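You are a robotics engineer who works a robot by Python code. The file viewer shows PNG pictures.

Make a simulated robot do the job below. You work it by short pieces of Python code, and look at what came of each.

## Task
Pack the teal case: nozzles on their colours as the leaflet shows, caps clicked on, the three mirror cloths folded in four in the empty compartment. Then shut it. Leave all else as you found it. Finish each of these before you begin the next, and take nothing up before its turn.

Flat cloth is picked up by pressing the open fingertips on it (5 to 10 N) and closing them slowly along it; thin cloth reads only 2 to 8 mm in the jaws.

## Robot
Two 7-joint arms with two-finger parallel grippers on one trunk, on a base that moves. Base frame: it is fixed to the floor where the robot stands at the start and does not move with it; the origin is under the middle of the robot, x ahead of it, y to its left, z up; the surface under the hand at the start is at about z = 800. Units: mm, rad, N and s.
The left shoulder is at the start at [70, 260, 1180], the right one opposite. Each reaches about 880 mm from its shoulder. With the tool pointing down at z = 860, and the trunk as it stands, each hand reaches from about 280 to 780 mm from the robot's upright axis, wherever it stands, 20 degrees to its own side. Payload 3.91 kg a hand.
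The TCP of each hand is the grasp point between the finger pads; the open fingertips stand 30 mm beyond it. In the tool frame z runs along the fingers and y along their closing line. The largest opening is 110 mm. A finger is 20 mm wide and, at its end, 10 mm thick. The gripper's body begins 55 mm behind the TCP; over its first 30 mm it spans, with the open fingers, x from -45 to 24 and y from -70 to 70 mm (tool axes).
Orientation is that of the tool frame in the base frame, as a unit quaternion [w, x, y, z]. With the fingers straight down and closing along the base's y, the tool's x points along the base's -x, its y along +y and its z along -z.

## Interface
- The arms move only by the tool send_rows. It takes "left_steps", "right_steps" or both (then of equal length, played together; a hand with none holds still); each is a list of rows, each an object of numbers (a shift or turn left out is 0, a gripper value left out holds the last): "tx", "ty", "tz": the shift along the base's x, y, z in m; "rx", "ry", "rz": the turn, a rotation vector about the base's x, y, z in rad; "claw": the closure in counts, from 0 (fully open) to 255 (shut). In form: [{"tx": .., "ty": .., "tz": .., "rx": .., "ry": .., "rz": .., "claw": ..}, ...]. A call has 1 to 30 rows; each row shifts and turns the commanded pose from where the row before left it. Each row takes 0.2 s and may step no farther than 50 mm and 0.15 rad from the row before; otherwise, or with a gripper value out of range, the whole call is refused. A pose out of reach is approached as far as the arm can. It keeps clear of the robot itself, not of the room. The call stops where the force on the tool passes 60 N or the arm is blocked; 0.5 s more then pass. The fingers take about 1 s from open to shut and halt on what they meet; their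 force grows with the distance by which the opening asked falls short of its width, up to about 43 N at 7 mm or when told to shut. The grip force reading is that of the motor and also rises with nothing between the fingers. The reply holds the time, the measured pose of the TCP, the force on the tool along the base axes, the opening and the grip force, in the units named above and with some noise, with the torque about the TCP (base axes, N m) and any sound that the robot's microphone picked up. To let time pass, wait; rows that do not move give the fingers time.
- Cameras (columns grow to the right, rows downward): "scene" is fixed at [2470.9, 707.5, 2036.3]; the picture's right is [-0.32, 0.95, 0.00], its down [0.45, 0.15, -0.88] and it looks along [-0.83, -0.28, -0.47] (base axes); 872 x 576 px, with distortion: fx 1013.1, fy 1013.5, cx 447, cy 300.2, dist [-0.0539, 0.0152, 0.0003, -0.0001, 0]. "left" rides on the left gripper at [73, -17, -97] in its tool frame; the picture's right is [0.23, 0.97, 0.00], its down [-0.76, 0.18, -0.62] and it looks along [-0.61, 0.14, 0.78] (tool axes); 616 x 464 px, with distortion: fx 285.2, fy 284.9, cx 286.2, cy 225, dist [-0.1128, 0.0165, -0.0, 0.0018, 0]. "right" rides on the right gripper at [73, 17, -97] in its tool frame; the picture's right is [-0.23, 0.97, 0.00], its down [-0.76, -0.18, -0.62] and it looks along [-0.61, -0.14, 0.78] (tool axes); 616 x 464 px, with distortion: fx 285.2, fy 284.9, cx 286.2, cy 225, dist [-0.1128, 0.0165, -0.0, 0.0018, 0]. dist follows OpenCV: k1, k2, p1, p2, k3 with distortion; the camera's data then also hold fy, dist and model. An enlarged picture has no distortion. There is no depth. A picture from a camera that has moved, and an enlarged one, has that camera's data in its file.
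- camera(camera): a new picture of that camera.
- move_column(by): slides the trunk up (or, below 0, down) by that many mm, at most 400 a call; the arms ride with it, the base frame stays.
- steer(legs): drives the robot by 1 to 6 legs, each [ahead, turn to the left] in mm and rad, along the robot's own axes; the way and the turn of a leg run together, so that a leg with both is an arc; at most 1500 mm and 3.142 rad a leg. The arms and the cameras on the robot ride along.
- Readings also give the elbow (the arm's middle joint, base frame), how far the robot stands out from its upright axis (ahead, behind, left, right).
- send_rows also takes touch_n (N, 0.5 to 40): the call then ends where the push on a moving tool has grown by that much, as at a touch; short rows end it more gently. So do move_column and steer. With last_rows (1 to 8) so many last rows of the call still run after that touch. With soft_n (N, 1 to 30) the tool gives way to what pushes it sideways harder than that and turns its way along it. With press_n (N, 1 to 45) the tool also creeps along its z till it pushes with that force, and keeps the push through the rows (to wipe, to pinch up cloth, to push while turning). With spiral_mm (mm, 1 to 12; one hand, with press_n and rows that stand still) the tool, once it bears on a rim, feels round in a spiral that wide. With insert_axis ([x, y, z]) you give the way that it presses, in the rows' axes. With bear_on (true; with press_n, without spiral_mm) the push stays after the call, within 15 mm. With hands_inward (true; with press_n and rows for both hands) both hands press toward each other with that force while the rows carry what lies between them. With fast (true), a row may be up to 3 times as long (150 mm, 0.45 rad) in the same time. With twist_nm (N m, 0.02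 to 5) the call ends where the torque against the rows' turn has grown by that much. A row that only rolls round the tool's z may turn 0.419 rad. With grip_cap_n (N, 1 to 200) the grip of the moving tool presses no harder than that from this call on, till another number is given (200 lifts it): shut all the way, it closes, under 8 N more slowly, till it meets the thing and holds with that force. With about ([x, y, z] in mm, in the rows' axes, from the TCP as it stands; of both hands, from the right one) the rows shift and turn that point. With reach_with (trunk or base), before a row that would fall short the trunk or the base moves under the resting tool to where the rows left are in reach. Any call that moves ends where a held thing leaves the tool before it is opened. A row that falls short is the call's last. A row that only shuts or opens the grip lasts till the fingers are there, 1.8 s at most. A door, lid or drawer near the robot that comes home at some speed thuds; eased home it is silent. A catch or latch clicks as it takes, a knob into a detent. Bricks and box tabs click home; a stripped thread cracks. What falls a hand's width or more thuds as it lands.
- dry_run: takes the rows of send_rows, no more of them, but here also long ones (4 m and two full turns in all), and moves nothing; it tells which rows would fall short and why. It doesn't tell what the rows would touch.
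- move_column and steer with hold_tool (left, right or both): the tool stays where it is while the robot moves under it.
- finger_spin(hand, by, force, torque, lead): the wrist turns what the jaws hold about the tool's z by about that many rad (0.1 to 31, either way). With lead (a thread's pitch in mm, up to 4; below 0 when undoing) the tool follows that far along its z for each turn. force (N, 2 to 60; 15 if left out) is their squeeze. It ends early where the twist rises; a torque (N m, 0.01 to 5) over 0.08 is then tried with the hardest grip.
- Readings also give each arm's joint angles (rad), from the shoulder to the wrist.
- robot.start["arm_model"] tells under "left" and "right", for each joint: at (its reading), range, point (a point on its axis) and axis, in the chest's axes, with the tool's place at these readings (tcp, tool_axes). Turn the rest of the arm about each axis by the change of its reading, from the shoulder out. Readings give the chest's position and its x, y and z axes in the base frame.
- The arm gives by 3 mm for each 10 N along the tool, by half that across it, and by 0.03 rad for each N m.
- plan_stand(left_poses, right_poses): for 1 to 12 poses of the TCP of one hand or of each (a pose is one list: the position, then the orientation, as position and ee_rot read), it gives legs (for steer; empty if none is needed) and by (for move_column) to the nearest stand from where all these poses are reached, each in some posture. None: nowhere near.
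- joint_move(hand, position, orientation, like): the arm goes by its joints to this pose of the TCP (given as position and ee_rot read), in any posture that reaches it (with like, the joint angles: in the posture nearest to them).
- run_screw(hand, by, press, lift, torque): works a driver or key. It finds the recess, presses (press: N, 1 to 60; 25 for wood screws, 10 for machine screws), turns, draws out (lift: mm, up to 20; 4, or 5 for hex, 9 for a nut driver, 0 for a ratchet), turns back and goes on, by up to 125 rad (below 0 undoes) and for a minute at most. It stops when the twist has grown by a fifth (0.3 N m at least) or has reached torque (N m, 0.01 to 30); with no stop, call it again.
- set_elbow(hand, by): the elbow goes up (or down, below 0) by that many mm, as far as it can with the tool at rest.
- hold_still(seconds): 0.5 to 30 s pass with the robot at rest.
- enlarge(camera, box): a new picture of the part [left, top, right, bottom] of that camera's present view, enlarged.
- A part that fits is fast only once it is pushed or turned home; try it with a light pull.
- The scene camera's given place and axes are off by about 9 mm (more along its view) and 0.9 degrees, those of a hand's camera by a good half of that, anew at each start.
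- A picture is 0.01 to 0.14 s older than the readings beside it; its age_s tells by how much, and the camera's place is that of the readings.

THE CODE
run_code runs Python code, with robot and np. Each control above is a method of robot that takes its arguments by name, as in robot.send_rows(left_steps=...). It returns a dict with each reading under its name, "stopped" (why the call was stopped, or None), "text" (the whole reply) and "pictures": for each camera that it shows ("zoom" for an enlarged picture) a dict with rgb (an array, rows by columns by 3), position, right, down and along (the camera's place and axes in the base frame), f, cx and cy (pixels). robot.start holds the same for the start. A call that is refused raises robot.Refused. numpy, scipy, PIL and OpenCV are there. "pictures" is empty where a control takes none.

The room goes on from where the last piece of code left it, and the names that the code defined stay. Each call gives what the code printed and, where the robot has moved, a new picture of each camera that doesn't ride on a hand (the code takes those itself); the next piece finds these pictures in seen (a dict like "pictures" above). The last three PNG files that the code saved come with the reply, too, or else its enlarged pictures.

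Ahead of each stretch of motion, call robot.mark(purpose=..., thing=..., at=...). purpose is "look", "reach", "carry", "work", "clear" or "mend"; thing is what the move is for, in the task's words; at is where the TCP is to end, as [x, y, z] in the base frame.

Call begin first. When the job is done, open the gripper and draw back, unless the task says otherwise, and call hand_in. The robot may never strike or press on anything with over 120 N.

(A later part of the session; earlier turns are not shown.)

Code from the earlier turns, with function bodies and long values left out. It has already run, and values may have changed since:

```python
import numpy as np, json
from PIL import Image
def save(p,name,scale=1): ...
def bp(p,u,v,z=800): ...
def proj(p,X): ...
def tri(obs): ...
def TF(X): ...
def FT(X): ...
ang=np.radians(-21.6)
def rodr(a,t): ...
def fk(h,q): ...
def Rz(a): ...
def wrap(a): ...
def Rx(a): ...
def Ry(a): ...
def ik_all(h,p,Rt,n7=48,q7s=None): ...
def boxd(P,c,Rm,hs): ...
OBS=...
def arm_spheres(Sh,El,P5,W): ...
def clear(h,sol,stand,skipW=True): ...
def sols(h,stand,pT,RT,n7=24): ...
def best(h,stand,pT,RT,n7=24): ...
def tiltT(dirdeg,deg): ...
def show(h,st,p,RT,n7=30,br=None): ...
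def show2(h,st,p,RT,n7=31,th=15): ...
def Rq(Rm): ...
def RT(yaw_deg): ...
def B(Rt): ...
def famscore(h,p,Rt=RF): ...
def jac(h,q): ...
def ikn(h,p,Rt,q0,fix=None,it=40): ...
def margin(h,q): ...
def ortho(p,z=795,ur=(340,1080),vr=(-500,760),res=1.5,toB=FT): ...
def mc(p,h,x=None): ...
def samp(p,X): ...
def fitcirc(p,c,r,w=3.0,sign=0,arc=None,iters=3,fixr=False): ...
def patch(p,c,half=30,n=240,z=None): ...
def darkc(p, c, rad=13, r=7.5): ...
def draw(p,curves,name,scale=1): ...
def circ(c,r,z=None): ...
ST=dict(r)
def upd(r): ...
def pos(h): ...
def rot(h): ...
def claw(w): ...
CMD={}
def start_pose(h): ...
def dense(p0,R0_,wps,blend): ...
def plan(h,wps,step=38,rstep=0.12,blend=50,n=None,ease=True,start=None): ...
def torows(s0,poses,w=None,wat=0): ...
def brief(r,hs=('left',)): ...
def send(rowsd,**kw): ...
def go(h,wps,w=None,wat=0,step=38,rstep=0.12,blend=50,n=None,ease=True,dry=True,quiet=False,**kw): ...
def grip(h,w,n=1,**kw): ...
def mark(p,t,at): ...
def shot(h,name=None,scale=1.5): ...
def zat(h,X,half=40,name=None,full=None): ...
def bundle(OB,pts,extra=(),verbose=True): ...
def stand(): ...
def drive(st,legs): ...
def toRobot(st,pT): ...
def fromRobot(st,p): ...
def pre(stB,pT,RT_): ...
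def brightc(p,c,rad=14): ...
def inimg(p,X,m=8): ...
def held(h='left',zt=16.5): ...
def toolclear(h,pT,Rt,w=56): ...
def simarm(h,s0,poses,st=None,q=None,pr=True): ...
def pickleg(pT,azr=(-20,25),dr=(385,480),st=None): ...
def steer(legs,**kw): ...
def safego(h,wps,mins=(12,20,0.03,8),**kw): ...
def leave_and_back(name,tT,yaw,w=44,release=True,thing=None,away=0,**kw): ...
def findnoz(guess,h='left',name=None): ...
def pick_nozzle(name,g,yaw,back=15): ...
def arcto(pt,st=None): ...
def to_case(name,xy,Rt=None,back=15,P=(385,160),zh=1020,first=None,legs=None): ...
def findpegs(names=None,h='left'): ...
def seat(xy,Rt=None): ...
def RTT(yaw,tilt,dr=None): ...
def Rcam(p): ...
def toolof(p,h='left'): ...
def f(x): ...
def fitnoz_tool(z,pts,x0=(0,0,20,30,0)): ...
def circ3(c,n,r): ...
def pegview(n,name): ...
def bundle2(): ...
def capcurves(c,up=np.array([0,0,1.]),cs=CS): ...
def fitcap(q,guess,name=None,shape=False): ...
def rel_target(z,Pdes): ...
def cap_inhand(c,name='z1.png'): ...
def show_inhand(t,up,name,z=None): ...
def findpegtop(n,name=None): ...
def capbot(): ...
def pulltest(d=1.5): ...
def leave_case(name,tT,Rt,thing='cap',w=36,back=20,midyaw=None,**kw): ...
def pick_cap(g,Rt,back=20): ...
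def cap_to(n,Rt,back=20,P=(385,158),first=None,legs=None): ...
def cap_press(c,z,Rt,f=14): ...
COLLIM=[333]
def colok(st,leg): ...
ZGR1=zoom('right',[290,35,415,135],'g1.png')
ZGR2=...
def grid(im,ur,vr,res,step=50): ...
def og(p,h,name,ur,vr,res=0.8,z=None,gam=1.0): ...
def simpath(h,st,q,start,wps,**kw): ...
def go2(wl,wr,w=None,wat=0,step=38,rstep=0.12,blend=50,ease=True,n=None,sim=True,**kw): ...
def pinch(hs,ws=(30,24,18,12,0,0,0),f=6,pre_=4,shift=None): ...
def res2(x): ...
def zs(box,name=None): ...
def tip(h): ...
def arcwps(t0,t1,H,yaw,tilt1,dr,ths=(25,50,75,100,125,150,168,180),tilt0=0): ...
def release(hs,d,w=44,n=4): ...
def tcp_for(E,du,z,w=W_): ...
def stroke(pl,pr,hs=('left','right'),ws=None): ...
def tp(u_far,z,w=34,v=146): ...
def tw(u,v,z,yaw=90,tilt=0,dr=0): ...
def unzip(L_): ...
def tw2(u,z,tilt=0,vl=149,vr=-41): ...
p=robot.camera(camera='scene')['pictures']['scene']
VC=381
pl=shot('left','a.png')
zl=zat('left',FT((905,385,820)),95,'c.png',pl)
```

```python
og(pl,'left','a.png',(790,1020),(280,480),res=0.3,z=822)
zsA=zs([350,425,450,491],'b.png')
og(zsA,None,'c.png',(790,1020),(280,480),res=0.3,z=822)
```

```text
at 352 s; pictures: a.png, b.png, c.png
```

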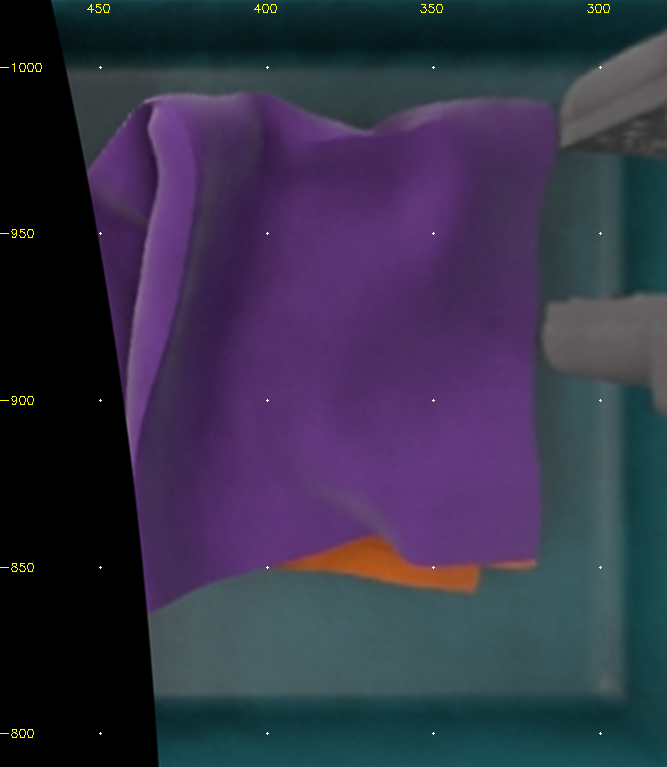

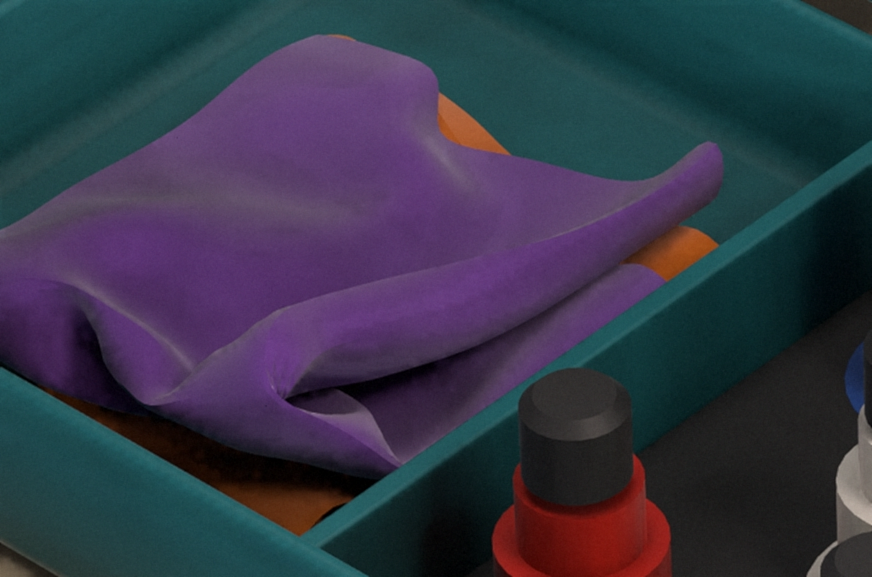

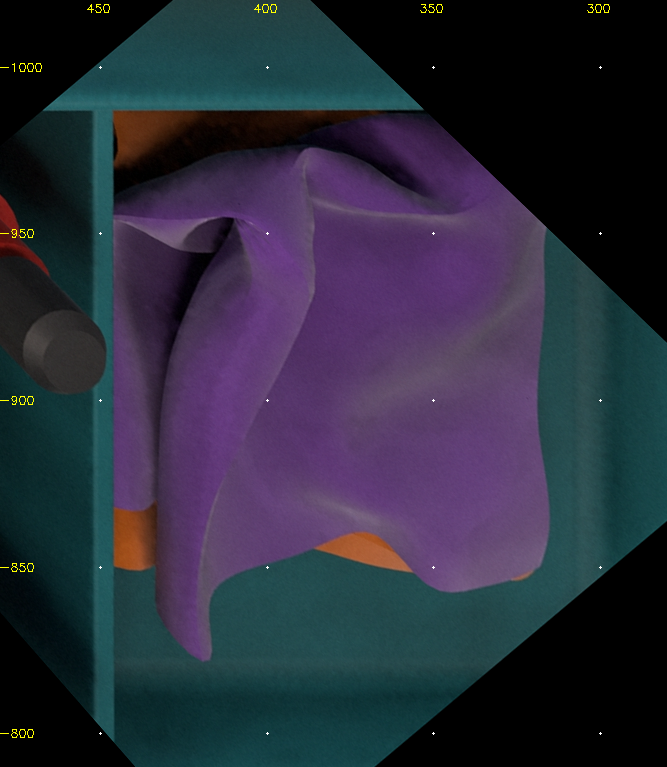

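```python
L=mc(zl,'left')
print(L['rgb'].shape)
for nm,a,b in (('far top',(565,100),(280,312)),('far end',(577,105),(283,395)),('near',(122,3),(712,143)),('corner',(190,366),(322,36)),('dip',(497,292),(160,403))):
    X,e=tri([(L,*a),(zsA,*b)]); print(nm,TF(X).round(1),e)
```

```text
(462, 616, 3)
far top [975.  434.2 869.4] [1.7, 1.7]
far end [981.3 435.9 852.2] [1.5, 1.5]
near [843.7 438.  843. ] [0.6, 0.6]
corner [853.4 320.8 825. ] [1.8, 1.8]
dip [974.5 377.7 821. ] [10.0, 10.0]
at 352 s; pictures: none, as the robot has not moved
```

```python
mark('work','purple mirror cloth',tw(925,434,822)[0])
go('left',[tw(925,385,885),tw(925,398,852),tw(925,421,842),tw(925,433,830),tw(925,435,821)],w=72,blend=15,step=22)
mark('clear','purple mirror cloth',tw(925,400,935)[0])
go('left',[tw(925,436,860),tw(925,400,935)],blend=20)
pl=shot('left','a.png'); zsA=zs([350,425,450,491],'b.png')
```

```text
left T [925.3 435.4 851. ] F [0.1, -0.6, 0.8] w 72.4 g 0.0 q [1.525, 0.735, -2.122, 1.679, -0.995, -0.099, 1.045] elT [ 816.4  597.5 1247. ]
  t 354.3 chest [420.4, -4.8, 1276.6] stopped: None ["left joints allow a turn about the tool's z of: [4.189, -2.094]"]
left T [925.6 400.7 965.2] F [0.2, -0.1, -0.3] w 72.4 g 0.1 q [1.756, 0.717, -2.051, 1.861, -1.192, 0.026, 1.236] elT [ 819.  591. 1318.]
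  t 355.7 chest [421.0, -4.5, 1276.5] stopped: None ["left joints allow a turn about the tool's z of: [4.363, -1.745]"]
at 356 s; pictures: scene, a.png, b.png
```

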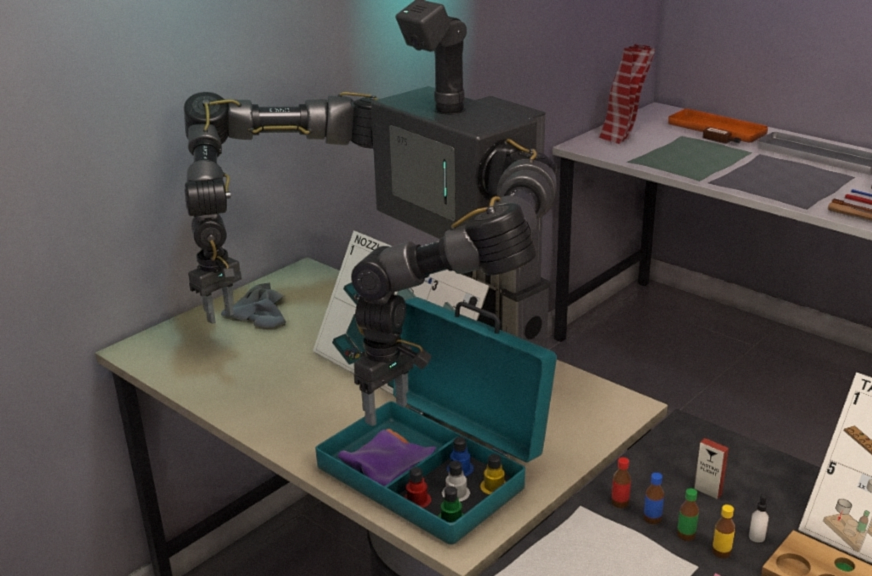

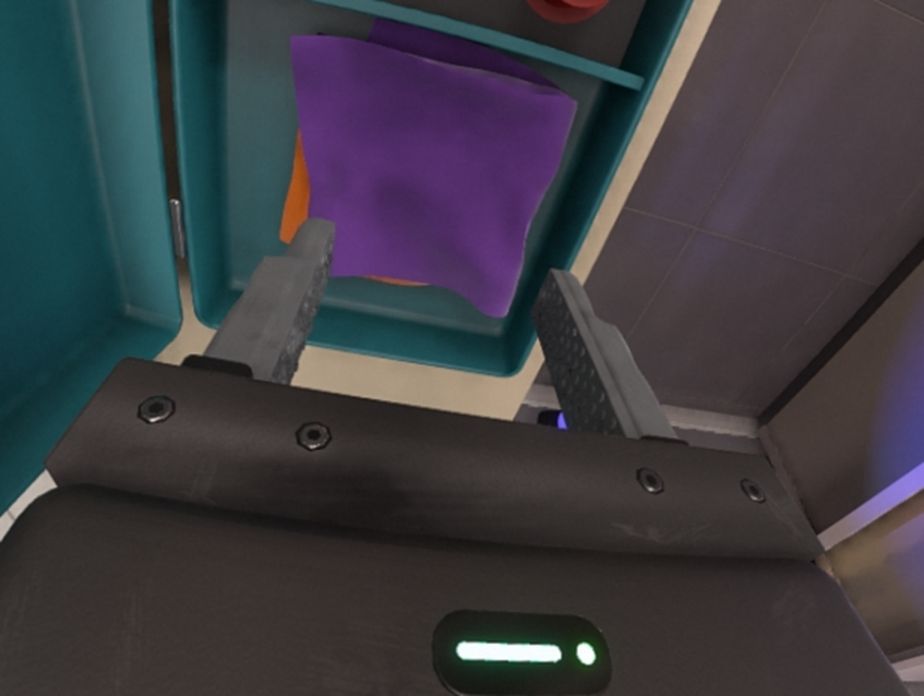

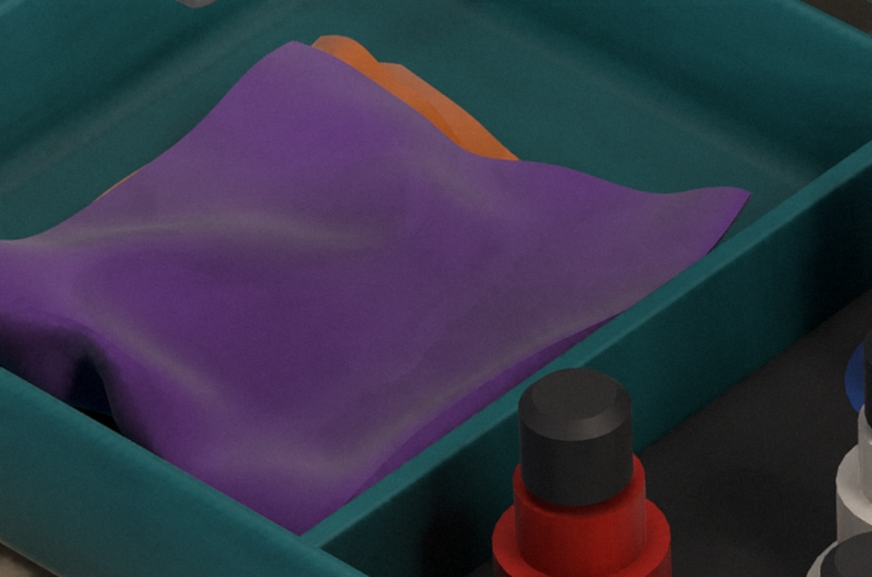

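```python
og(pl,'left','a.png',(790,1020),(280,490),res=0.35,z=823)
pr=shot('right','b.png')
zg=zs([215,272,301,329],'c.png')
```

```text
at 356 s; pictures: a.png, b.png, c.png
```

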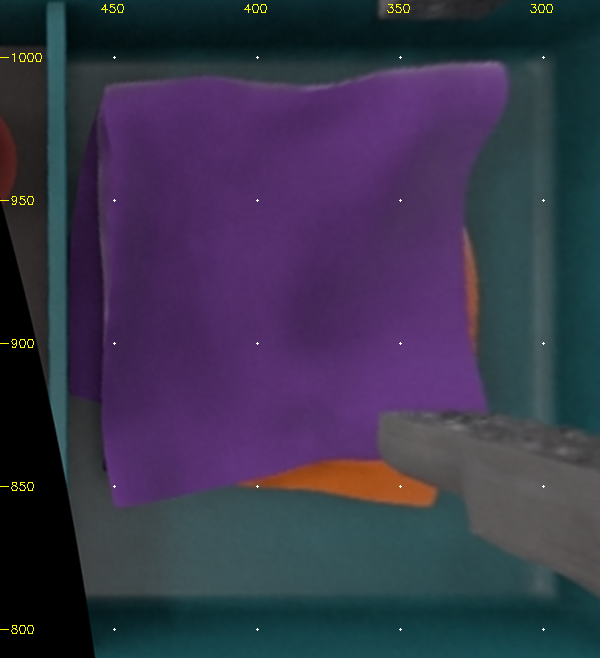

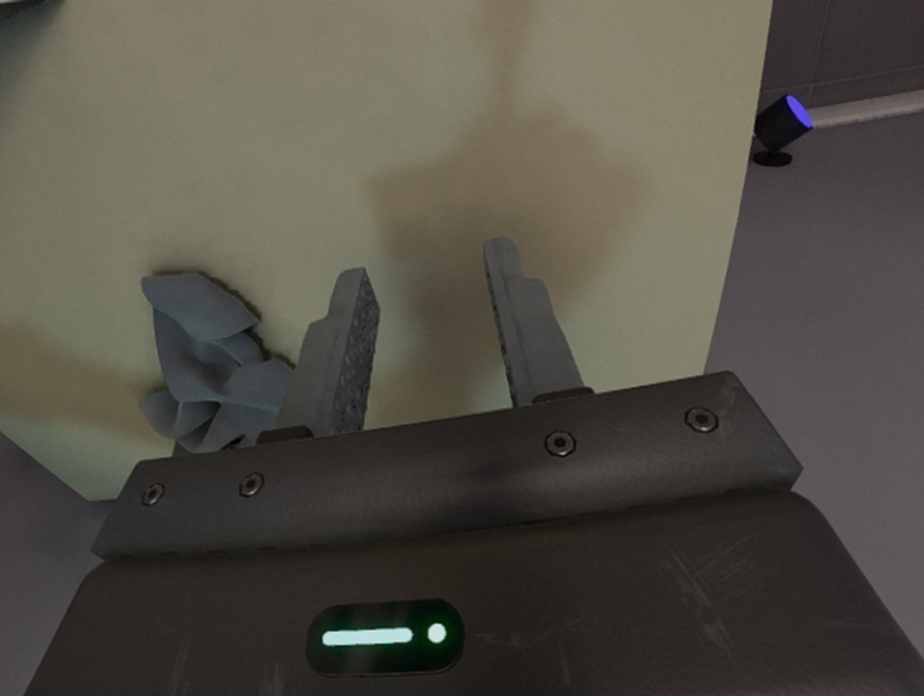

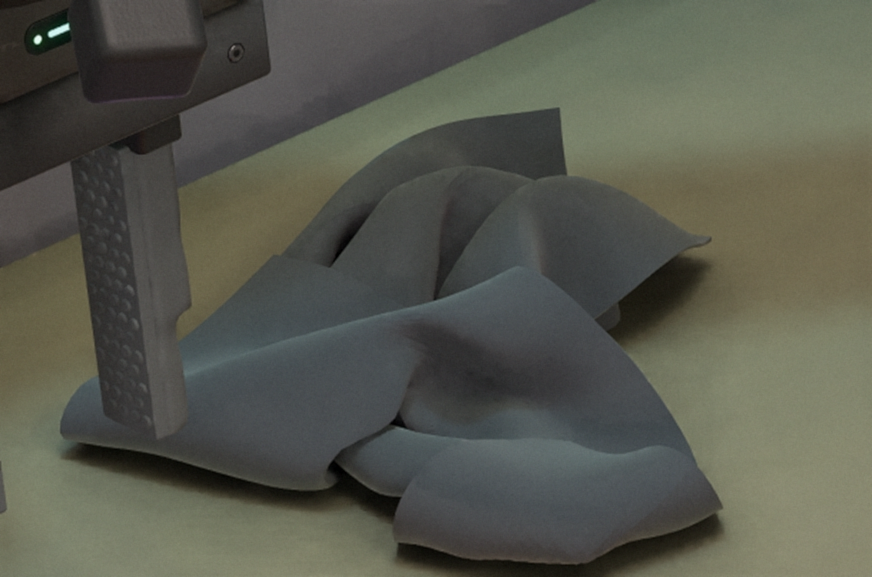

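```python
def enh(p,name,gam=0.7,sc=1.5,lo=1,hi=99.7):
    im=p['rgb'].astype(float); a,b=np.percentile(im,lo),np.percentile(im,hi)
    im=(np.clip((im-a)/(b-a),0,1)**gam*255).astype(np.uint8)
    I=Image.fromarray(im); I=I.resize((int(I.width*sc),int(I.height*sc)),Image.LANCZOS); I.save(name)
enh(ZGR1,'a.png'); enh(ZGR2,'b.png')
zr=zat('right',FT((670,-300,815)),75,None,pr); enh(zr,'c.png')
for z in (ZGR1,ZGR2,zr): print(TF(z['position']).round(0))
```

```text
[ 471. -210. 1466.]
[ 412. -214. 1466.]
[ 887. -116. 1037.]
at 356 s; pictures: a.png, b.png, c.png
```

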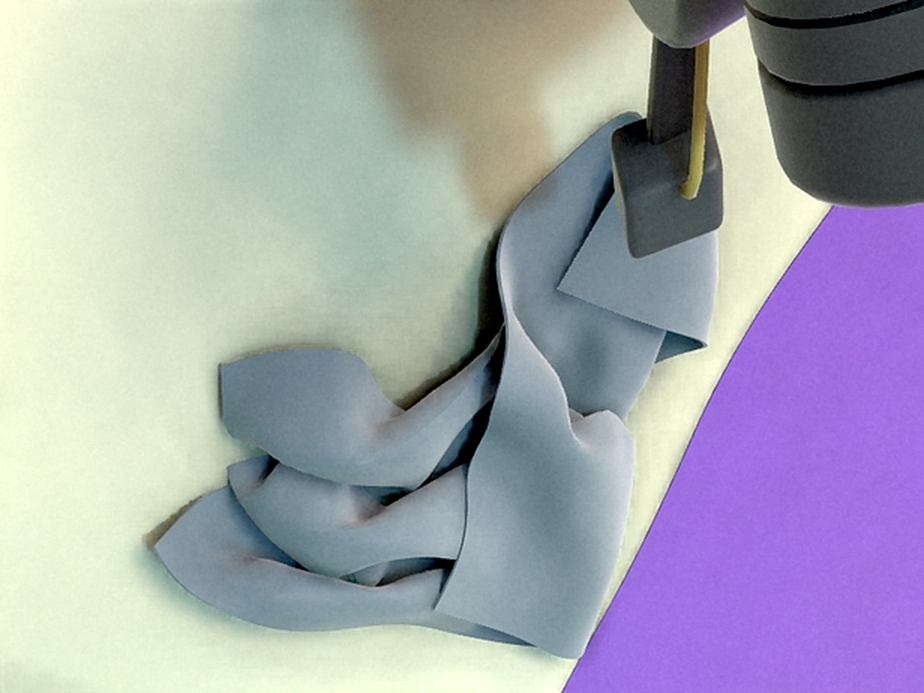

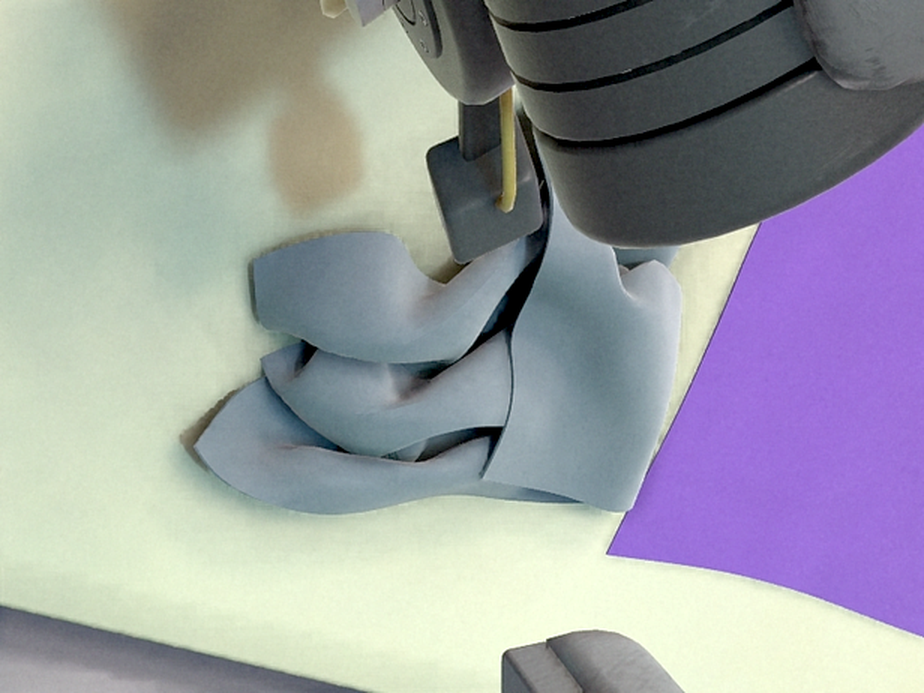

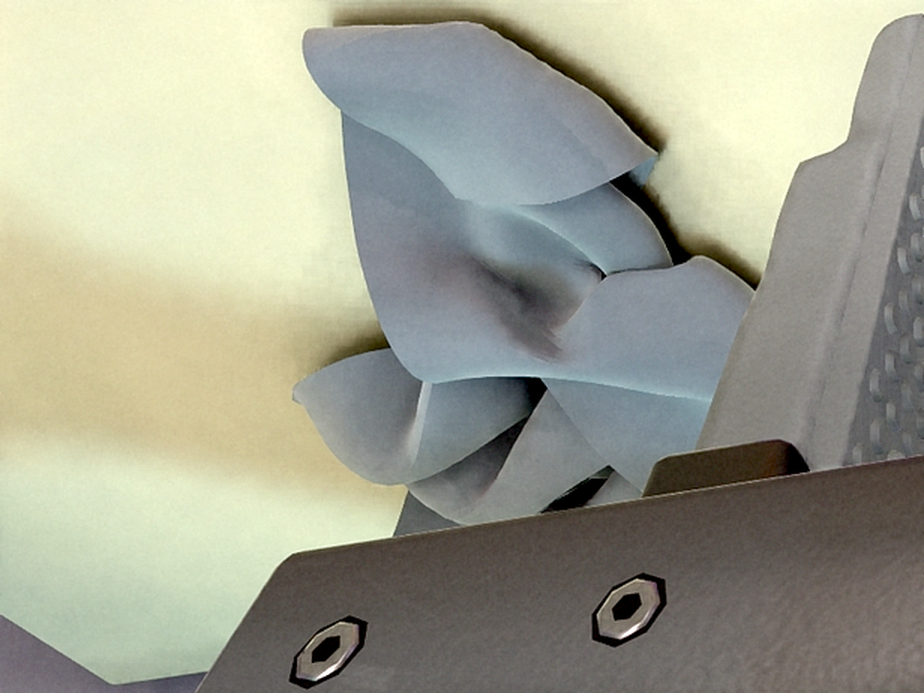

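```python
G1=mc(ZGR1,'right'); G2=mc(ZGR2,'right'); G3=mc(zr,'right')
def t3(nm,*obs):
    X,e=tri(list(obs)); print(nm,TF(X).round(1),e); return TF(X)
def s(p,u,v,kk=1/1.5): return (p,u*kk,v*kk)
A_=t3('A',s(G1,437,608),s(G2,483,478),(zg,275,255))
t3('fin',s(G1,507,318),(zg,520,268),s(G3,422,380))
t3('Bfold far',s(G1,708,345),(zg,397,540),s(G3,657,155))
t3('C',s(G1,155,546),s(G2,195,447),(zg,559,108))
t3('Afold',s(G1,582,657),s(G2,630,510),(zg,63,435))
t3('hemfold',s(G1,630,115),(zg,721,508),s(G3,305,35))
# epipolar line of B in the other views
ims={'zg':(zg,zg['rgb'].copy()),'G3':(G3,G3['rgb'].copy())}
import cv2
for nm,(p,im) in ims.items():
    im=(255*(im/255.)**0.6).astype(np.uint8); sc=1 if nm=='zg' else 1.5
    im=cv2.resize(im,None,fx=sc,fy=sc)
    for zz in (805,815,825,835,845):
        X=bp(G1,558/1.5,289/1.5,zz); u,v=proj(p,X)[0]*sc
        cv2.circle(im,(int(u),int(v)),3,(255,0,0),-1); cv2.putText(im,str(zz),(int(u)+5,int(v)),0,0.4,(255,255,0))
        if nm=='zg': print(zz,TF(X).round(1))
    Image.fromarray(im).save(nm+'.png')
og(ZGR1,'right','a.png',(540,790),(-420,-180),res=0.3,z=828,gam=0.8);
```

```text
A [ 684.5 -360.6  831.7] [1.1, 1.1, 1.8]
fin [ 665.5 -277.2  845.3] [12.2, 4.2, 8.4]
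Bfold far [ 736.5 -253.7  810.4] [1.4, 3.0, 1.8]
C [ 579.9 -376.1  827.1] [1.2, 1.2, 2.3]
Afold [ 753.6 -363.4  808.6] [1.5, 1.6, 3.0]
hemfold [ 674.7 -204.5  810. ] [1.9, 2.5, 0.7]
805 [ 682.  -257.2  805. ]
815 [ 678.8 -256.5  815. ]
825 [ 675.6 -255.7  825. ]
835 [ 672.4 -255.   835. ]
845 [ 669.2 -254.3  845. ]
at 356 s; pictures: zg.png, G3.png, a.png
```

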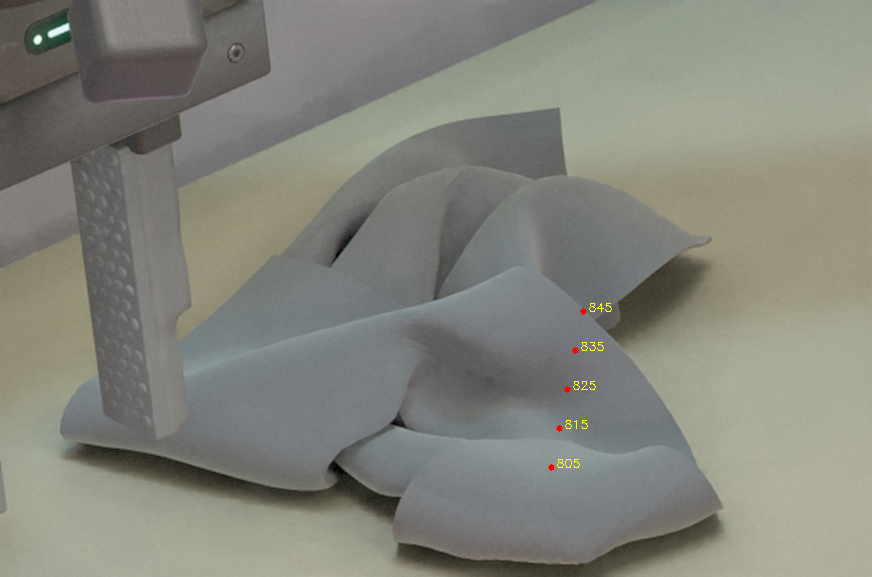

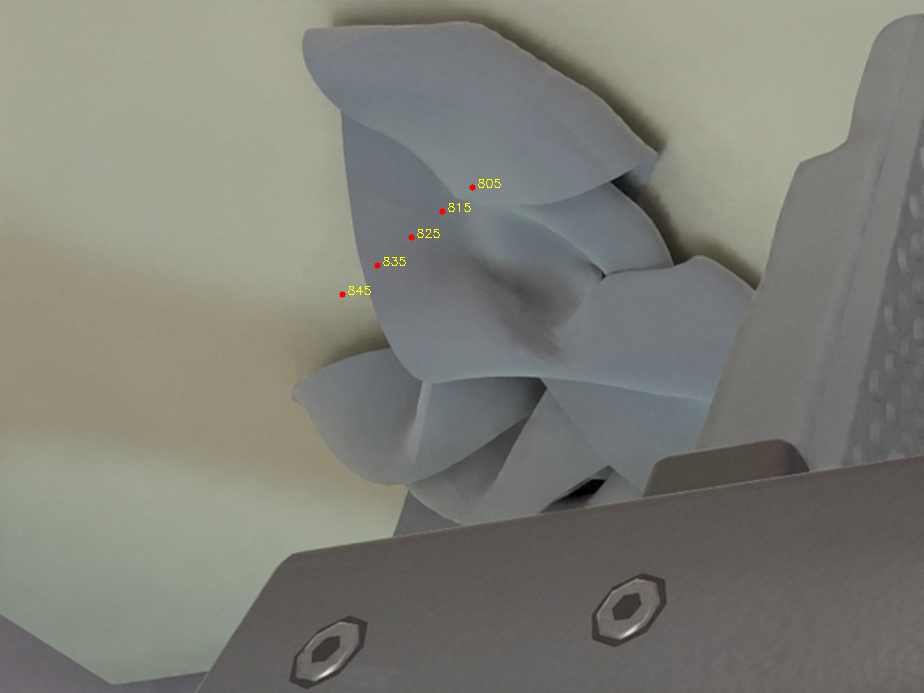

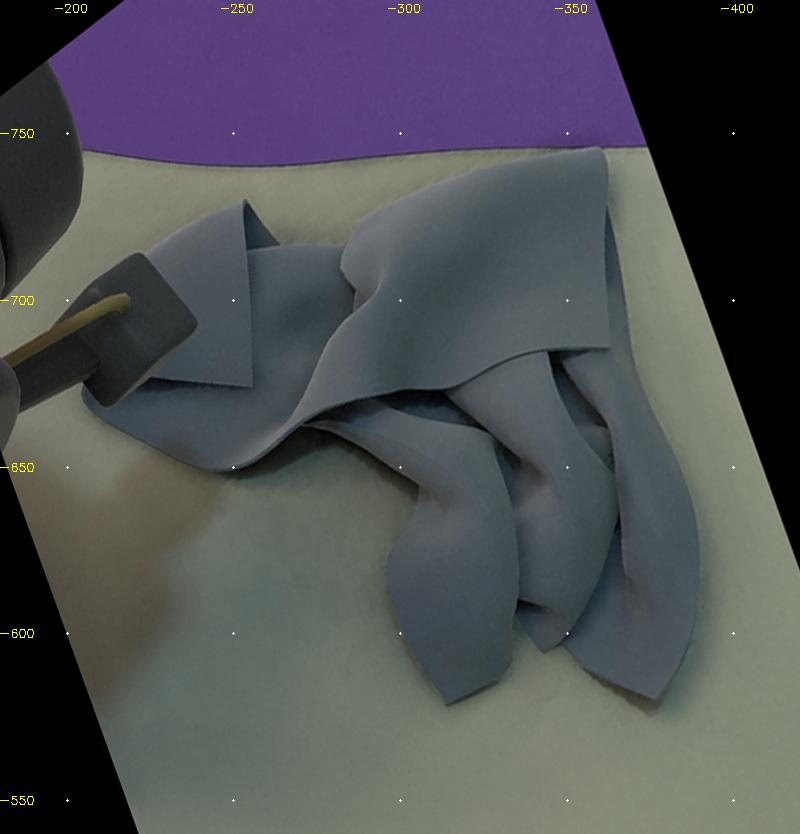

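```python
print(OBS)
wps=[tw(720,-300,930,30),tw(600,-365,900,-20),tw(590,-378,808,-20)]
s0,poses=plan('right',wps); print(len(poses)); q=simarm('right',s0,poses)
print(robot.dry_run(right_steps=torows(s0,poses,40,0))['text'])
```

```text
{'lid': (array([760.4, 465. , 961.2]), array([[ 1. ,  0. , -0.2],
       [ 0. ,  1. ,  0. ],
       [ 0.2,  0. ,  1. ]]), array([ 22., 177., 108.])), 'handle': (array([ 744.3,  465. , 1088.3]), array([[ 1. ,  0. , -0.2],
       [ 0. ,  1. ,  0. ],
       [ 0.2,  0. ,  1. ]]), array([ 7., 60., 22.])), 'leaf': (array([649., 158., 933.]), array([[ 0.9,  0. , -0.5],
       [-0. ,  1. ,  0. ],
       [ 0.5,  0. ,  0.9]]), array([  4., 210., 153.])), 'wall': (array([ 500., -570., 1000.]), array([[1., 0., 0.],
       [0., 1., 0.],
       [0., 0., 1.]]), array([2000.,  100., 1500.]))}
21
sim arm,trunk,joint,tool [-95.5, 233.86, 0.17, 22.71] q [1.6, 1.46, -2.4, 2.11, -0.84, -0.37, -0.84]
every row is in reach
at 356 s; pictures: scene
```

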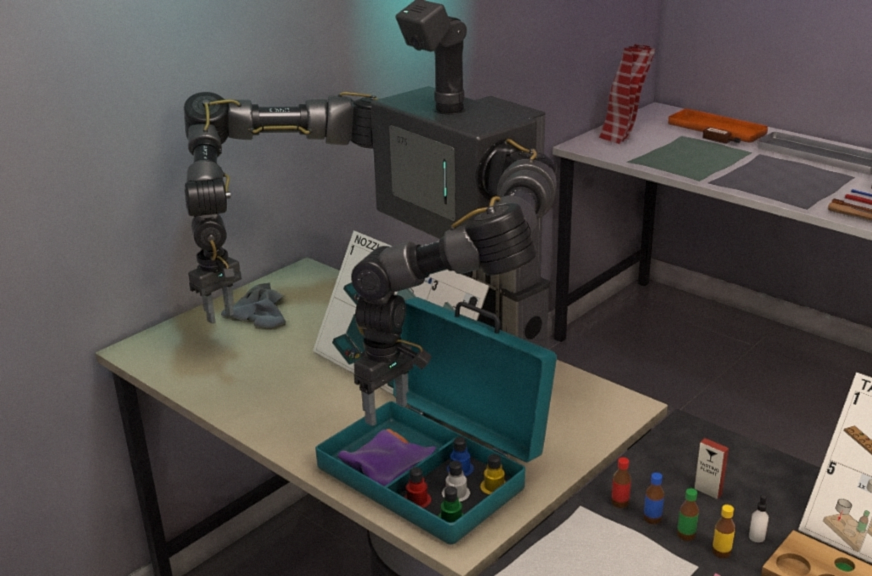

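```python
print([ (j['range']) for j in robot.start['arm_model']['right']['joints']] if 'joints' in robot.start['arm_model']['right'] else robot.start['arm_model']['right'])
print(TF(ST['right_elbow']),ST['right_joint angles'],stand(),ST['trunk travel left (down, up)'],COLLIM)
```

```text
{'at': [2.56616, -0.02967, -2.50978, 1.65632, -0.52133, 0.92258, -3.01139], 'range': [[-1.15192, 2.96706], [-0.40143, 2.56563], [-2.56563, 2.56563], [0.03491, 2.51327], [-1.46608, 1.46608], [-2.00713, 2.00713], [-3.00197, 3.00197]], 'point': [[69.8, -188.0, 0.1], [69.8, -260.3, 0.0], [131.5, -257.0, 95.3], [296.3, -230.9, 303.3], [458.4, -92.5, 206.5], [519.7, -84.2, 159.7], [519.6, -84.2, 104.7]], 'axis': [[0.0, -1.0, -0.0001], [0.839, 0.0001, -0.5441], [0.5439, 0.0295, 0.8387], [-0.5085, 0.8066, 0.3014], [0.5989, 0.0798, 0.7968], [-0.1329, 0.9911, 0.0006], [-0.0007, 0.0006, -1.0]], 'slides': [False, False, False, False, False, False, False], 'tcp': [519.5, -84.1, -30.3], 'tool_axes': [[-1.0, -0.003, 0.0007], [-0.003, 1.0, 0.0006], [-0.0007, 0.0006, -1.0]]}
[ 730.8 -346.3 1314. ] [1.735, 0.602, -2.131, 1.784, -1.089, 0.033, -2.112] [ 393.1  150.8   -0.1 1276.5] [-787.0, 153.0] [333]
at 356 s; pictures: none, as the robot has not moved
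```

```python
def family(h,pT,Rt,st,q0,n=60):
    Rs=Rz(st[2]+ang); o=FT([st[0],st[1],st[3]]); p=Rs.T@(FT(pT)-o); Rm=Rs.T@B(Rt)
    q=ikn(h,p,Rm,q0,it=100); out=[]
    if q is None: return out
    for sg in (1,-1):
        qq=q.copy(); prev=None
        for i in range(n):
            nv=np.linalg.svd(jac(h,qq)[3])[2][-1]
            if prev is None: nv=nv*np.sign(nv[2])*sg
            elif nv@prev<0: nv=-nv
            prev=nv; qq=ikn(h,p,Rm,qq+0.08*nv)
            if qq is None: break
            pts=fk(h,qq)[2]; d,dt=clear(h,(qq,pts[3],pts[4],pts[5]),st)
            E=Rz(st[2])@pts[3]+[st[0],st[1],st[3]]
            out.append((sg*(i+1),margin(h,qq).min(),d,dt,E,qq.copy()))
    return sorted(out,key=lambda x:x[0])
q0=np.array([1.6,1.46,-2.4,2.11,-0.84,-0.37,-0.84])
for leg,zc in (([0,0],1277),([0,0],1400),([0,0],1200),([-120,0],1277),([-120,-0.3],1277),([-200,0],1277)):
    st=drive(stand(),[leg]); st[3]=zc; print(leg,zc,st.round(1))
    F=family('right',(590,-378,838),RT(-20),st,q0)
    for f in [f for f in F if f[1]>0.03 and f[3]>5][::4]: print('  ',f[0],round(f[1],2),round(f[2]),round(f[3]),f[4].round(0),f[5].round(2))
```

```text
[0, 0] 1277 [ 393.1  150.8   -0.1 1277. ]
   -2 0.04 -95 288 [ 455. -495. 1260.] [ 1.7  1.4 -2.5  2.1 -0.8 -0.4 -0.8]
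   3 0.34 -94 289 [ 445. -494. 1251.] [ 1.4  1.5 -2.2  2.1 -0.9 -0.4 -0.8]
   7 0.41 -94 289 [ 440. -494. 1245.] [ 1.2  1.5 -2.   2.1 -0.9 -0.4 -0.8]
   11 0.41 -94 290 [ 435. -494. 1240.] [ 1.   1.5 -1.8  2.1 -0.9 -0.4 -0.8]
   15 0.41 -93 289 [ 431. -493. 1236.] [ 0.8  1.5 -1.5  2.1 -1.  -0.4 -0.9]
   19 0.41 -93 289 [ 427. -493. 1231.] [ 0.6  1.5 -1.3  2.1 -1.  -0.4 -0.9]
   23 0.41 -92 289 [ 423. -492. 1226.] [ 0.4  1.5 -1.   2.1 -1.  -0.4 -0.9]
   27 0.42 -91 289 [ 417. -491. 1219.] [ 0.2  1.5 -0.8  2.1 -1.  -0.4 -0.9]
   31 0.37 -89 288 [ 410. -489. 1208.] [-0.   1.4 -0.6  2.1 -1.1 -0.4 -0.9]
   35 0.28 -84 286 [ 399. -484. 1191.] [-0.2  1.4 -0.3  2.1 -1.2 -0.4 -0.9]
   39 0.12 -73 279 [ 382. -473. 1158.] [-0.3  1.3 -0.1  2.1 -1.4 -0.5 -0.9]
[0, 0] 1400 [ 393.1  150.8   -0.1 1400. ]
   1 0.12 -71 271 [ 536. -471. 1316.] [ 1.2  1.2 -2.5  1.8 -0.4 -0.3 -0.9]
   5 0.36 -75 273 [ 511. -475. 1307.] [ 1.   1.2 -2.2  1.8 -0.5 -0.4 -0.9]
   9 0.61 -76 274 [ 491. -476. 1297.] [ 0.9  1.2 -1.9  1.8 -0.5 -0.4 -1. ]
   13 0.75 -76 274 [ 474. -476. 1288.] [ 0.7  1.3 -1.7  1.8 -0.6 -0.4 -1. ]
   17 0.75 -74 274 [ 458. -474. 1278.] [ 0.5  1.3 -1.4  1.8 -0.7 -0.4 -1.1]
   21 0.73 -71 273 [ 443. -471. 1267.] [ 0.3  1.3 -1.2  1.8 -0.7 -0.4 -1.1]
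   25 0.66 -67 271 [ 427. -467. 1255.] [ 0.1  1.2 -1.   1.8 -0.8 -0.5 -1.2]
   29 0.57 -59 267 [ 409. -459. 1238.] [-0.   1.2 -0.7  1.7 -0.9 -0.5 -1.2]
   33 0.46 -46 260 [ 390. -446. 1217.] [-0.2  1.1 -0.5  1.7 -1.  -0.6 -1.3]
   37 0.33 -26 248 [ 372. -426. 1189.] [-0.2  1.  -0.2  1.7 -1.1 -0.6 -1.4]
   41 0.18 -15 230 [ 358. -399. 1158.] [-0.3  0.9 -0.   1.7 -1.3 -0.7 -1.4]
[0, 0] 1200 [ 393.1  150.8   -0.1 1200. ]
   -4 0.07 -94 292 [ 403. -494. 1181.] [ 2.1  1.6 -2.5  2.3 -1.2 -0.3 -0.7]
   1 0.23 -94 292 [ 404. -494. 1185.] [ 1.8  1.6 -2.2  2.3 -1.2 -0.3 -0.7]
   5 0.24 -95 292 [ 405. -495. 1187.] [ 1.6  1.6 -2.   2.3 -1.2 -0.3 -0.7]
   9 0.25 -95 292 [ 406. -495. 1189.] [ 1.3  1.6 -1.8  2.3 -1.2 -0.3 -0.7]
   13 0.25 -95 292 [ 407. -495. 1190.] [ 1.1  1.6 -1.6  2.3 -1.2 -0.3 -0.7]
   17 0.25 -95 292 [ 408. -495. 1191.] [ 0.9  1.6 -1.3  2.3 -1.2 -0.3 -0.7]
   21 0.25 -95 292 [ 408. -495. 1193.] [ 0.6  1.6 -1.1  2.3 -1.2 -0.3 -0.7]
   25 0.25 -95 292 [ 409. -495. 1195.] [ 0.4  1.6 -0.9  2.3 -1.2 -0.3 -0.7]
   29 0.25 -95 292 [ 411. -495. 1198.] [ 0.2  1.6 -0.7  2.3 -1.2 -0.3 -0.7]
   33 0.25 -95 292 [ 414. -495. 1204.] [-0.1  1.6 -0.5  2.3 -1.1 -0.3 -0.7]
   37 0.25 -95 291 [ 423. -495. 1219.] [-0.3  1.7 -0.3  2.3 -1.1 -0.3 -0.7]
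   41 0.24 -91 287 [ 450. -491. 1255.] [-0.5  1.8 -0.2  2.3 -0.9 -0.3 -0.7]
   45 0.24 -80 277 [ 490. -480. 1291.] [-0.6  1.9 -0.3  2.3 -0.6 -0.3 -0.7]
   49 0.24 -61 265 [ 536. -461. 1318.] [-0.7  2.1 -0.3  2.3 -0.4 -0.3 -0.7]
   53 0.24 -37 252 [ 585. -437. 1333.] [-0.8  2.3 -0.4  2.3 -0.1 -0.3 -0.7]
   57 0.16 -8 241 [ 633. -408. 1335.] [-0.9  2.4 -0.5  2.3  0.1 -0.3 -0.7]
[-120, 0] 1277 [ 274.   165.2   -0.1 1277. ]
   -3 0.03 -54 272 [ 452. -454. 1278.] [ 1.7  1.1 -2.5  1.8 -0.8 -0.1 -0.7]
   2 0.34 -62 276 [ 429. -462. 1252.] [ 1.5  1.2 -2.2  1.8 -0.9 -0.2 -0.8]
   6 0.47 -64 277 [ 415. -464. 1234.] [ 1.4  1.2 -2.   1.8 -1.  -0.2 -0.8]
   10 0.39 -65 277 [ 404. -465. 1218.] [ 1.2  1.2 -1.7  1.8 -1.1 -0.2 -0.8]
   14 0.31 -64 276 [ 395. -464. 1201.] [ 1.   1.2 -1.5  1.8 -1.2 -0.3 -0.9]
   18 0.23 -62 274 [ 386. -462. 1184.] [ 0.8  1.2 -1.2  1.8 -1.2 -0.3 -0.9]
   22 0.14 -58 271 [ 378. -458. 1164.] [ 0.7  1.2 -1.   1.8 -1.3 -0.3 -0.9]
   26 0.03 -51 266 [ 372. -451. 1141.] [ 0.5  1.2 -0.7  1.8 -1.4 -0.4 -0.9]
[-120, -0.3] 1277 [ 277.9  182.7   -0.4 1277. ]
   -4 0.05 -5 237 [ 437. -405. 1282.] [ 1.7  0.6 -2.5  1.6 -0.7  0.1 -0.7]
   1 0.33 -19 243 [ 411. -419. 1252.] [ 1.6  0.7 -2.2  1.5 -0.9  0.  -0.8]
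   5 0.43 -24 245 [ 395. -424. 1226.] [ 1.4  0.8 -2.   1.5 -1.  -0.1 -0.9]
   9 0.3 -25 244 [ 381. -425. 1199.] [ 1.3  0.8 -1.8  1.5 -1.2 -0.1 -1. ]
   13 0.17 -22 242 [ 371. -422. 1172.] [ 1.2  0.8 -1.5  1.5 -1.3 -0.2 -1. ]
   17 0.05 -16 237 [ 363. -416. 1145.] [ 1.1  0.8 -1.3  1.4 -1.4 -0.3 -1.1]
[-200, 0] 1277 [ 194.5  174.7   -0.1 1277. ]
   -3 0.06 -14 261 [ 434. -414. 1277.] [ 1.7  0.9 -2.5  1.6 -0.7  0.1 -0.7]
   2 0.36 -26 264 [ 412. -426. 1250.] [ 1.5  1.  -2.2  1.6 -0.9 -0.  -0.8]
   6 0.44 -30 265 [ 398. -430. 1228.] [ 1.4  1.1 -2.   1.5 -1.  -0.1 -0.9]
   10 0.33 -32 265 [ 387. -432. 1207.] [ 1.2  1.1 -1.7  1.5 -1.1 -0.1 -0.9]
   14 0.23 -31 263 [ 378. -431. 1186.] [ 1.1  1.1 -1.5  1.5 -1.2 -0.2 -1. ]
   18 0.13 -27 260 [ 370. -427. 1164.] [ 0.9  1.1 -1.2  1.5 -1.3 -0.3 -1. ]
at 356 s; pictures: none, as the robot has not moved
```

```python
def ride(h,leg,st=None,q=None):
    st=stand() if st is None else st; q=np.array(ST[h+'_joint angles']) if q is None else q
    p,Rm,pts,_=fk(h,q); w=[999,999]
    for t in np.linspace(0,1,11):
        s_=drive(st,[[leg[0]*t,leg[1]*t]]); d,_=clear(h,(q,pts[3],pts[4],pts[5]),s_)
        pT=Rz(s_[2])@p+[s_[0],s_[1],s_[3]]; w=np.minimum(w,[d,toolclear(h,pT,Rz(s_[2])@Rm,ST[h+'_grip_width'])])
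    return np.round(w),pT.round(0),Rz(s_[2])@Rm
for leg in ([-150,-0.35],[-150,-0.45],[-170,-0.4],[-130,-0.5],[-110,-0.55],[-150,-0.55],[-190,-0.3]):
    st=drive(stand(),[leg]); print(leg,st.round(1),colok(stand(),leg))
    wl,pl_,_=ride('left',leg); wr,pr_,Rr_=ride('right',leg); print('  L',wl,pl_,'R',wr,pr_)
    s0,poses=plan('right',[tw(590,-378,880,-20),tw(590,-378,808,-20),tw(600,-360,1000,-20),tw(600,-300,1190,20)],start=(FT(pr_),B(Rr_)))
    simarm('right',s0,poses,st=st)
```

```text
[-150, -0.35] [ 250.3  194.2   -0.5 1276.5] True
  L [97.  9.] [836. 246. 966.] R [ 10. 133.] [ 581. -289.  940.]
sim arm,trunk,joint,tool [-3.24, 200.21, 0.14, 22.72] q [2.33, 0.51, -2.18, 1.66, -1.33, 0.63, -1.36]
[-150, -0.45] [ 253.1  201.1   -0.6 1276.5] True
  L [117.  39.] [841. 194. 966.] R [  2. 110.] [ 534. -313.  940.]
sim arm,trunk,joint,tool [6.88, 187.02, 0.14, 22.72] q [2.27, 0.38, -2.15, 1.53, -1.33, 0.65, -1.45]
[-170, -0.4] [ 232.8  203.9   -0.5 1276.5] True
  L [97. 10.] [821. 227. 966.] R [ 10. 127.] [ 539. -295.  940.]
sim arm,trunk,joint,tool [14.4, 188.67, 0.14, 22.79] q [2.28, 0.39, -2.2, 1.5, -1.32, 0.67, -1.46]
[-130, -0.5] [ 273.1  197.3   -0.6 1276.5] True
  L [135.  62.] [860. 161. 966.] R [-6. 92.] [ 528. -330.  940.]
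sim arm,trunk,joint,tool [-0.29, 184.42, 0.14, 22.77] q [2.27, 0.36, -2.12, 1.56, -1.31, 0.65, -1.43]
[-110, -0.55] [ 292.8  192.6   -0.7 1276.5] True
  L [138.  80.] [878. 127. 966.] R [-14.  73.] [ 521. -347.  940.]
sim arm,trunk,joint,tool [-7.01, 182.65, 0.14, 22.74] q [2.26, 0.34, -2.07, 1.59, -1.33, 0.64, -1.43]
[-150, -0.55] [ 256.4  207.8   -0.7 1276.5] True
  L [131.  58.] [841. 142. 966.] R [-5. 89.] [ 484. -331.  940.]
sim arm,trunk,joint,tool [8.55, 172.55, 0.14, 22.75] q [2.24, 0.23, -2.16, 1.38, -1.31, 0.71, -1.54]
[-190, -0.3] [ 210.7  201.3   -0.4 1276.5] True
  L [ 76. -34.] [793. 282. 966.] R [ 24. 125.] [ 565. -265.  940.]
sim arm,trunk,joint,tool [13.61, 197.52, 0.14, 22.88] q [2.32, 0.48, -2.25, 1.54, -1.32, 0.66, -1.42]
at 356 s; pictures: none, as the robot has not moved
```

```python
LEG=[-175,-0.45]; ST0=stand().copy()
print(ride('left',LEG)[:2],ride('right',LEG)[:2])
wl=ride('left',LEG); wr=ride('right',LEG)
assert wl[0].min()>20 and wr[0].min()>3
mark('reach','grey mirror cloth',FT(wr[1]))
steer([LEG]); CMD.clear(); print(stand().round(2))
pr=shot('right','a.png'); pl=shot('left','b.png')
```

```text
(array([105.,  21.]), array([818., 203., 966.])) (array([  7., 118.]), array([ 510., -304.,  940.]))
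stand [227.8 210. ] -32.7 stopped None L [815.4 203.3 963.9] R [ 508.7 -303.7  939.5]
[ 227.8  210.    -0.6 1276.5]
at 358 s; pictures: scene, a.png, b.png
```

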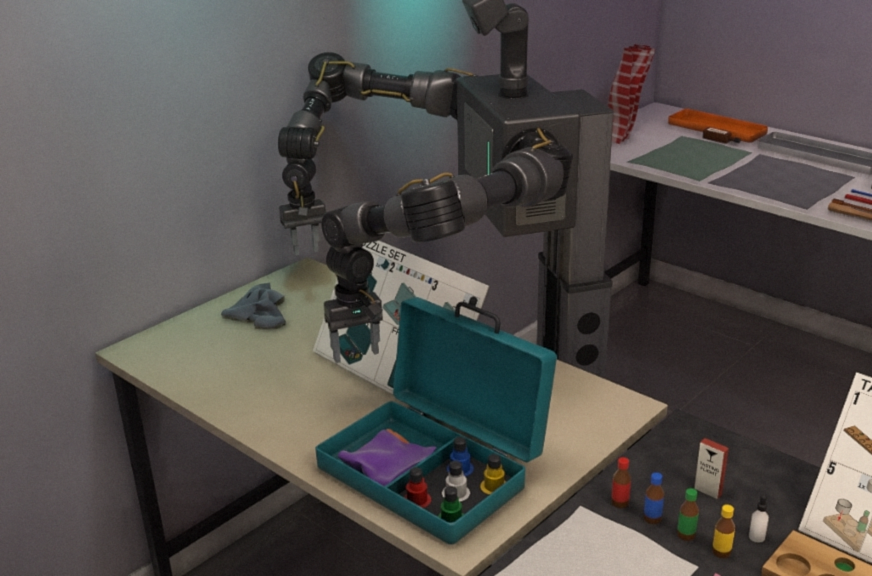

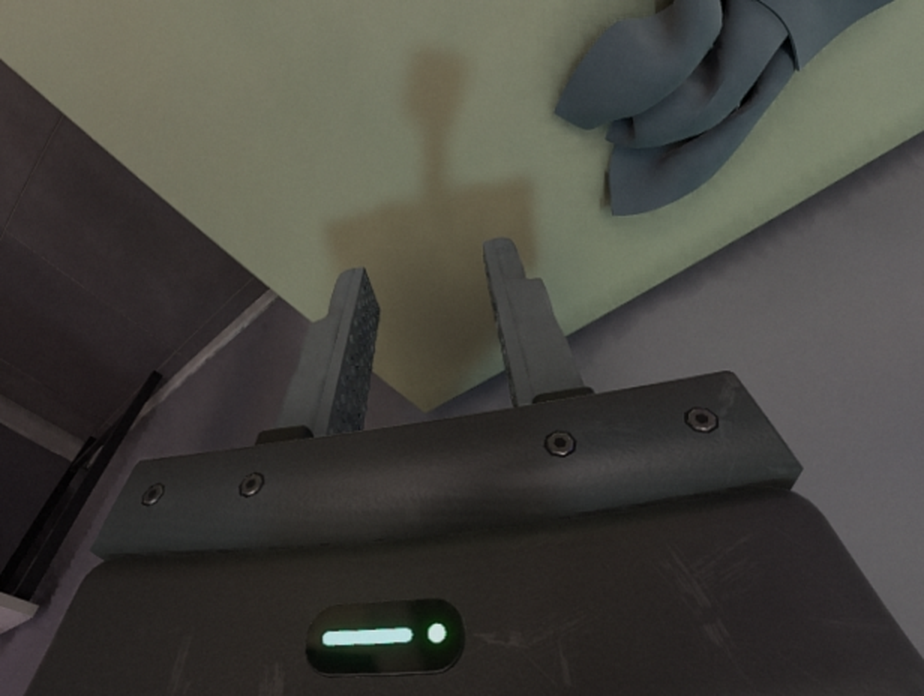

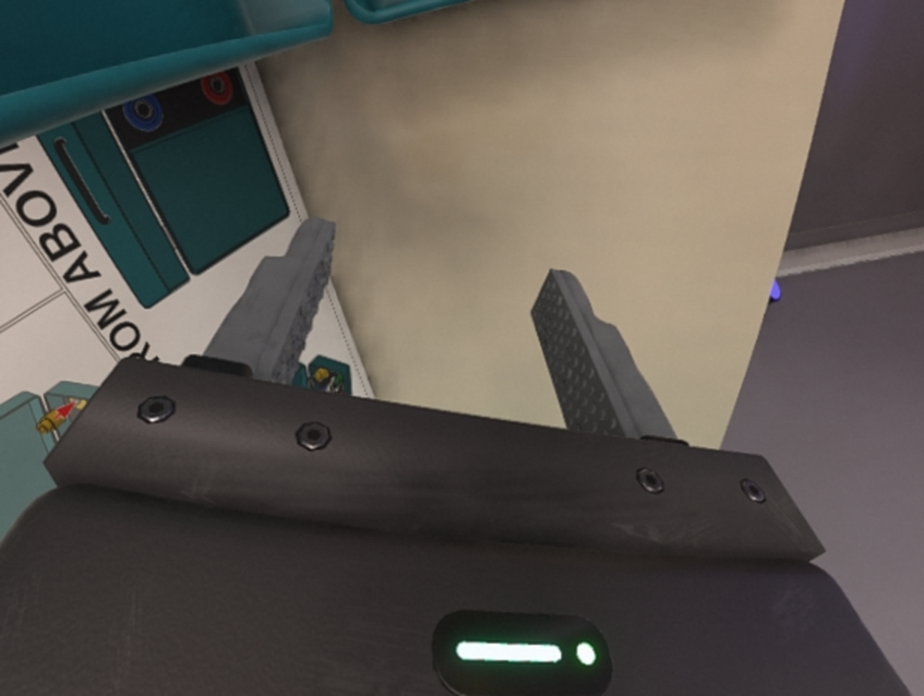

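```python
zr2=zat('right',FT((610,-355,815)),62,None,pr); enh(zr2,'a.png',gam=0.8)
zg2=zs([250,276,296,306]); enh(zg2,'b.png',gam=0.8,sc=1)
print(TF(zr2['position']).round(0))
```

```text
[ 556. -245. 1037.]
at 358 s; pictures: a.png, b.png
```

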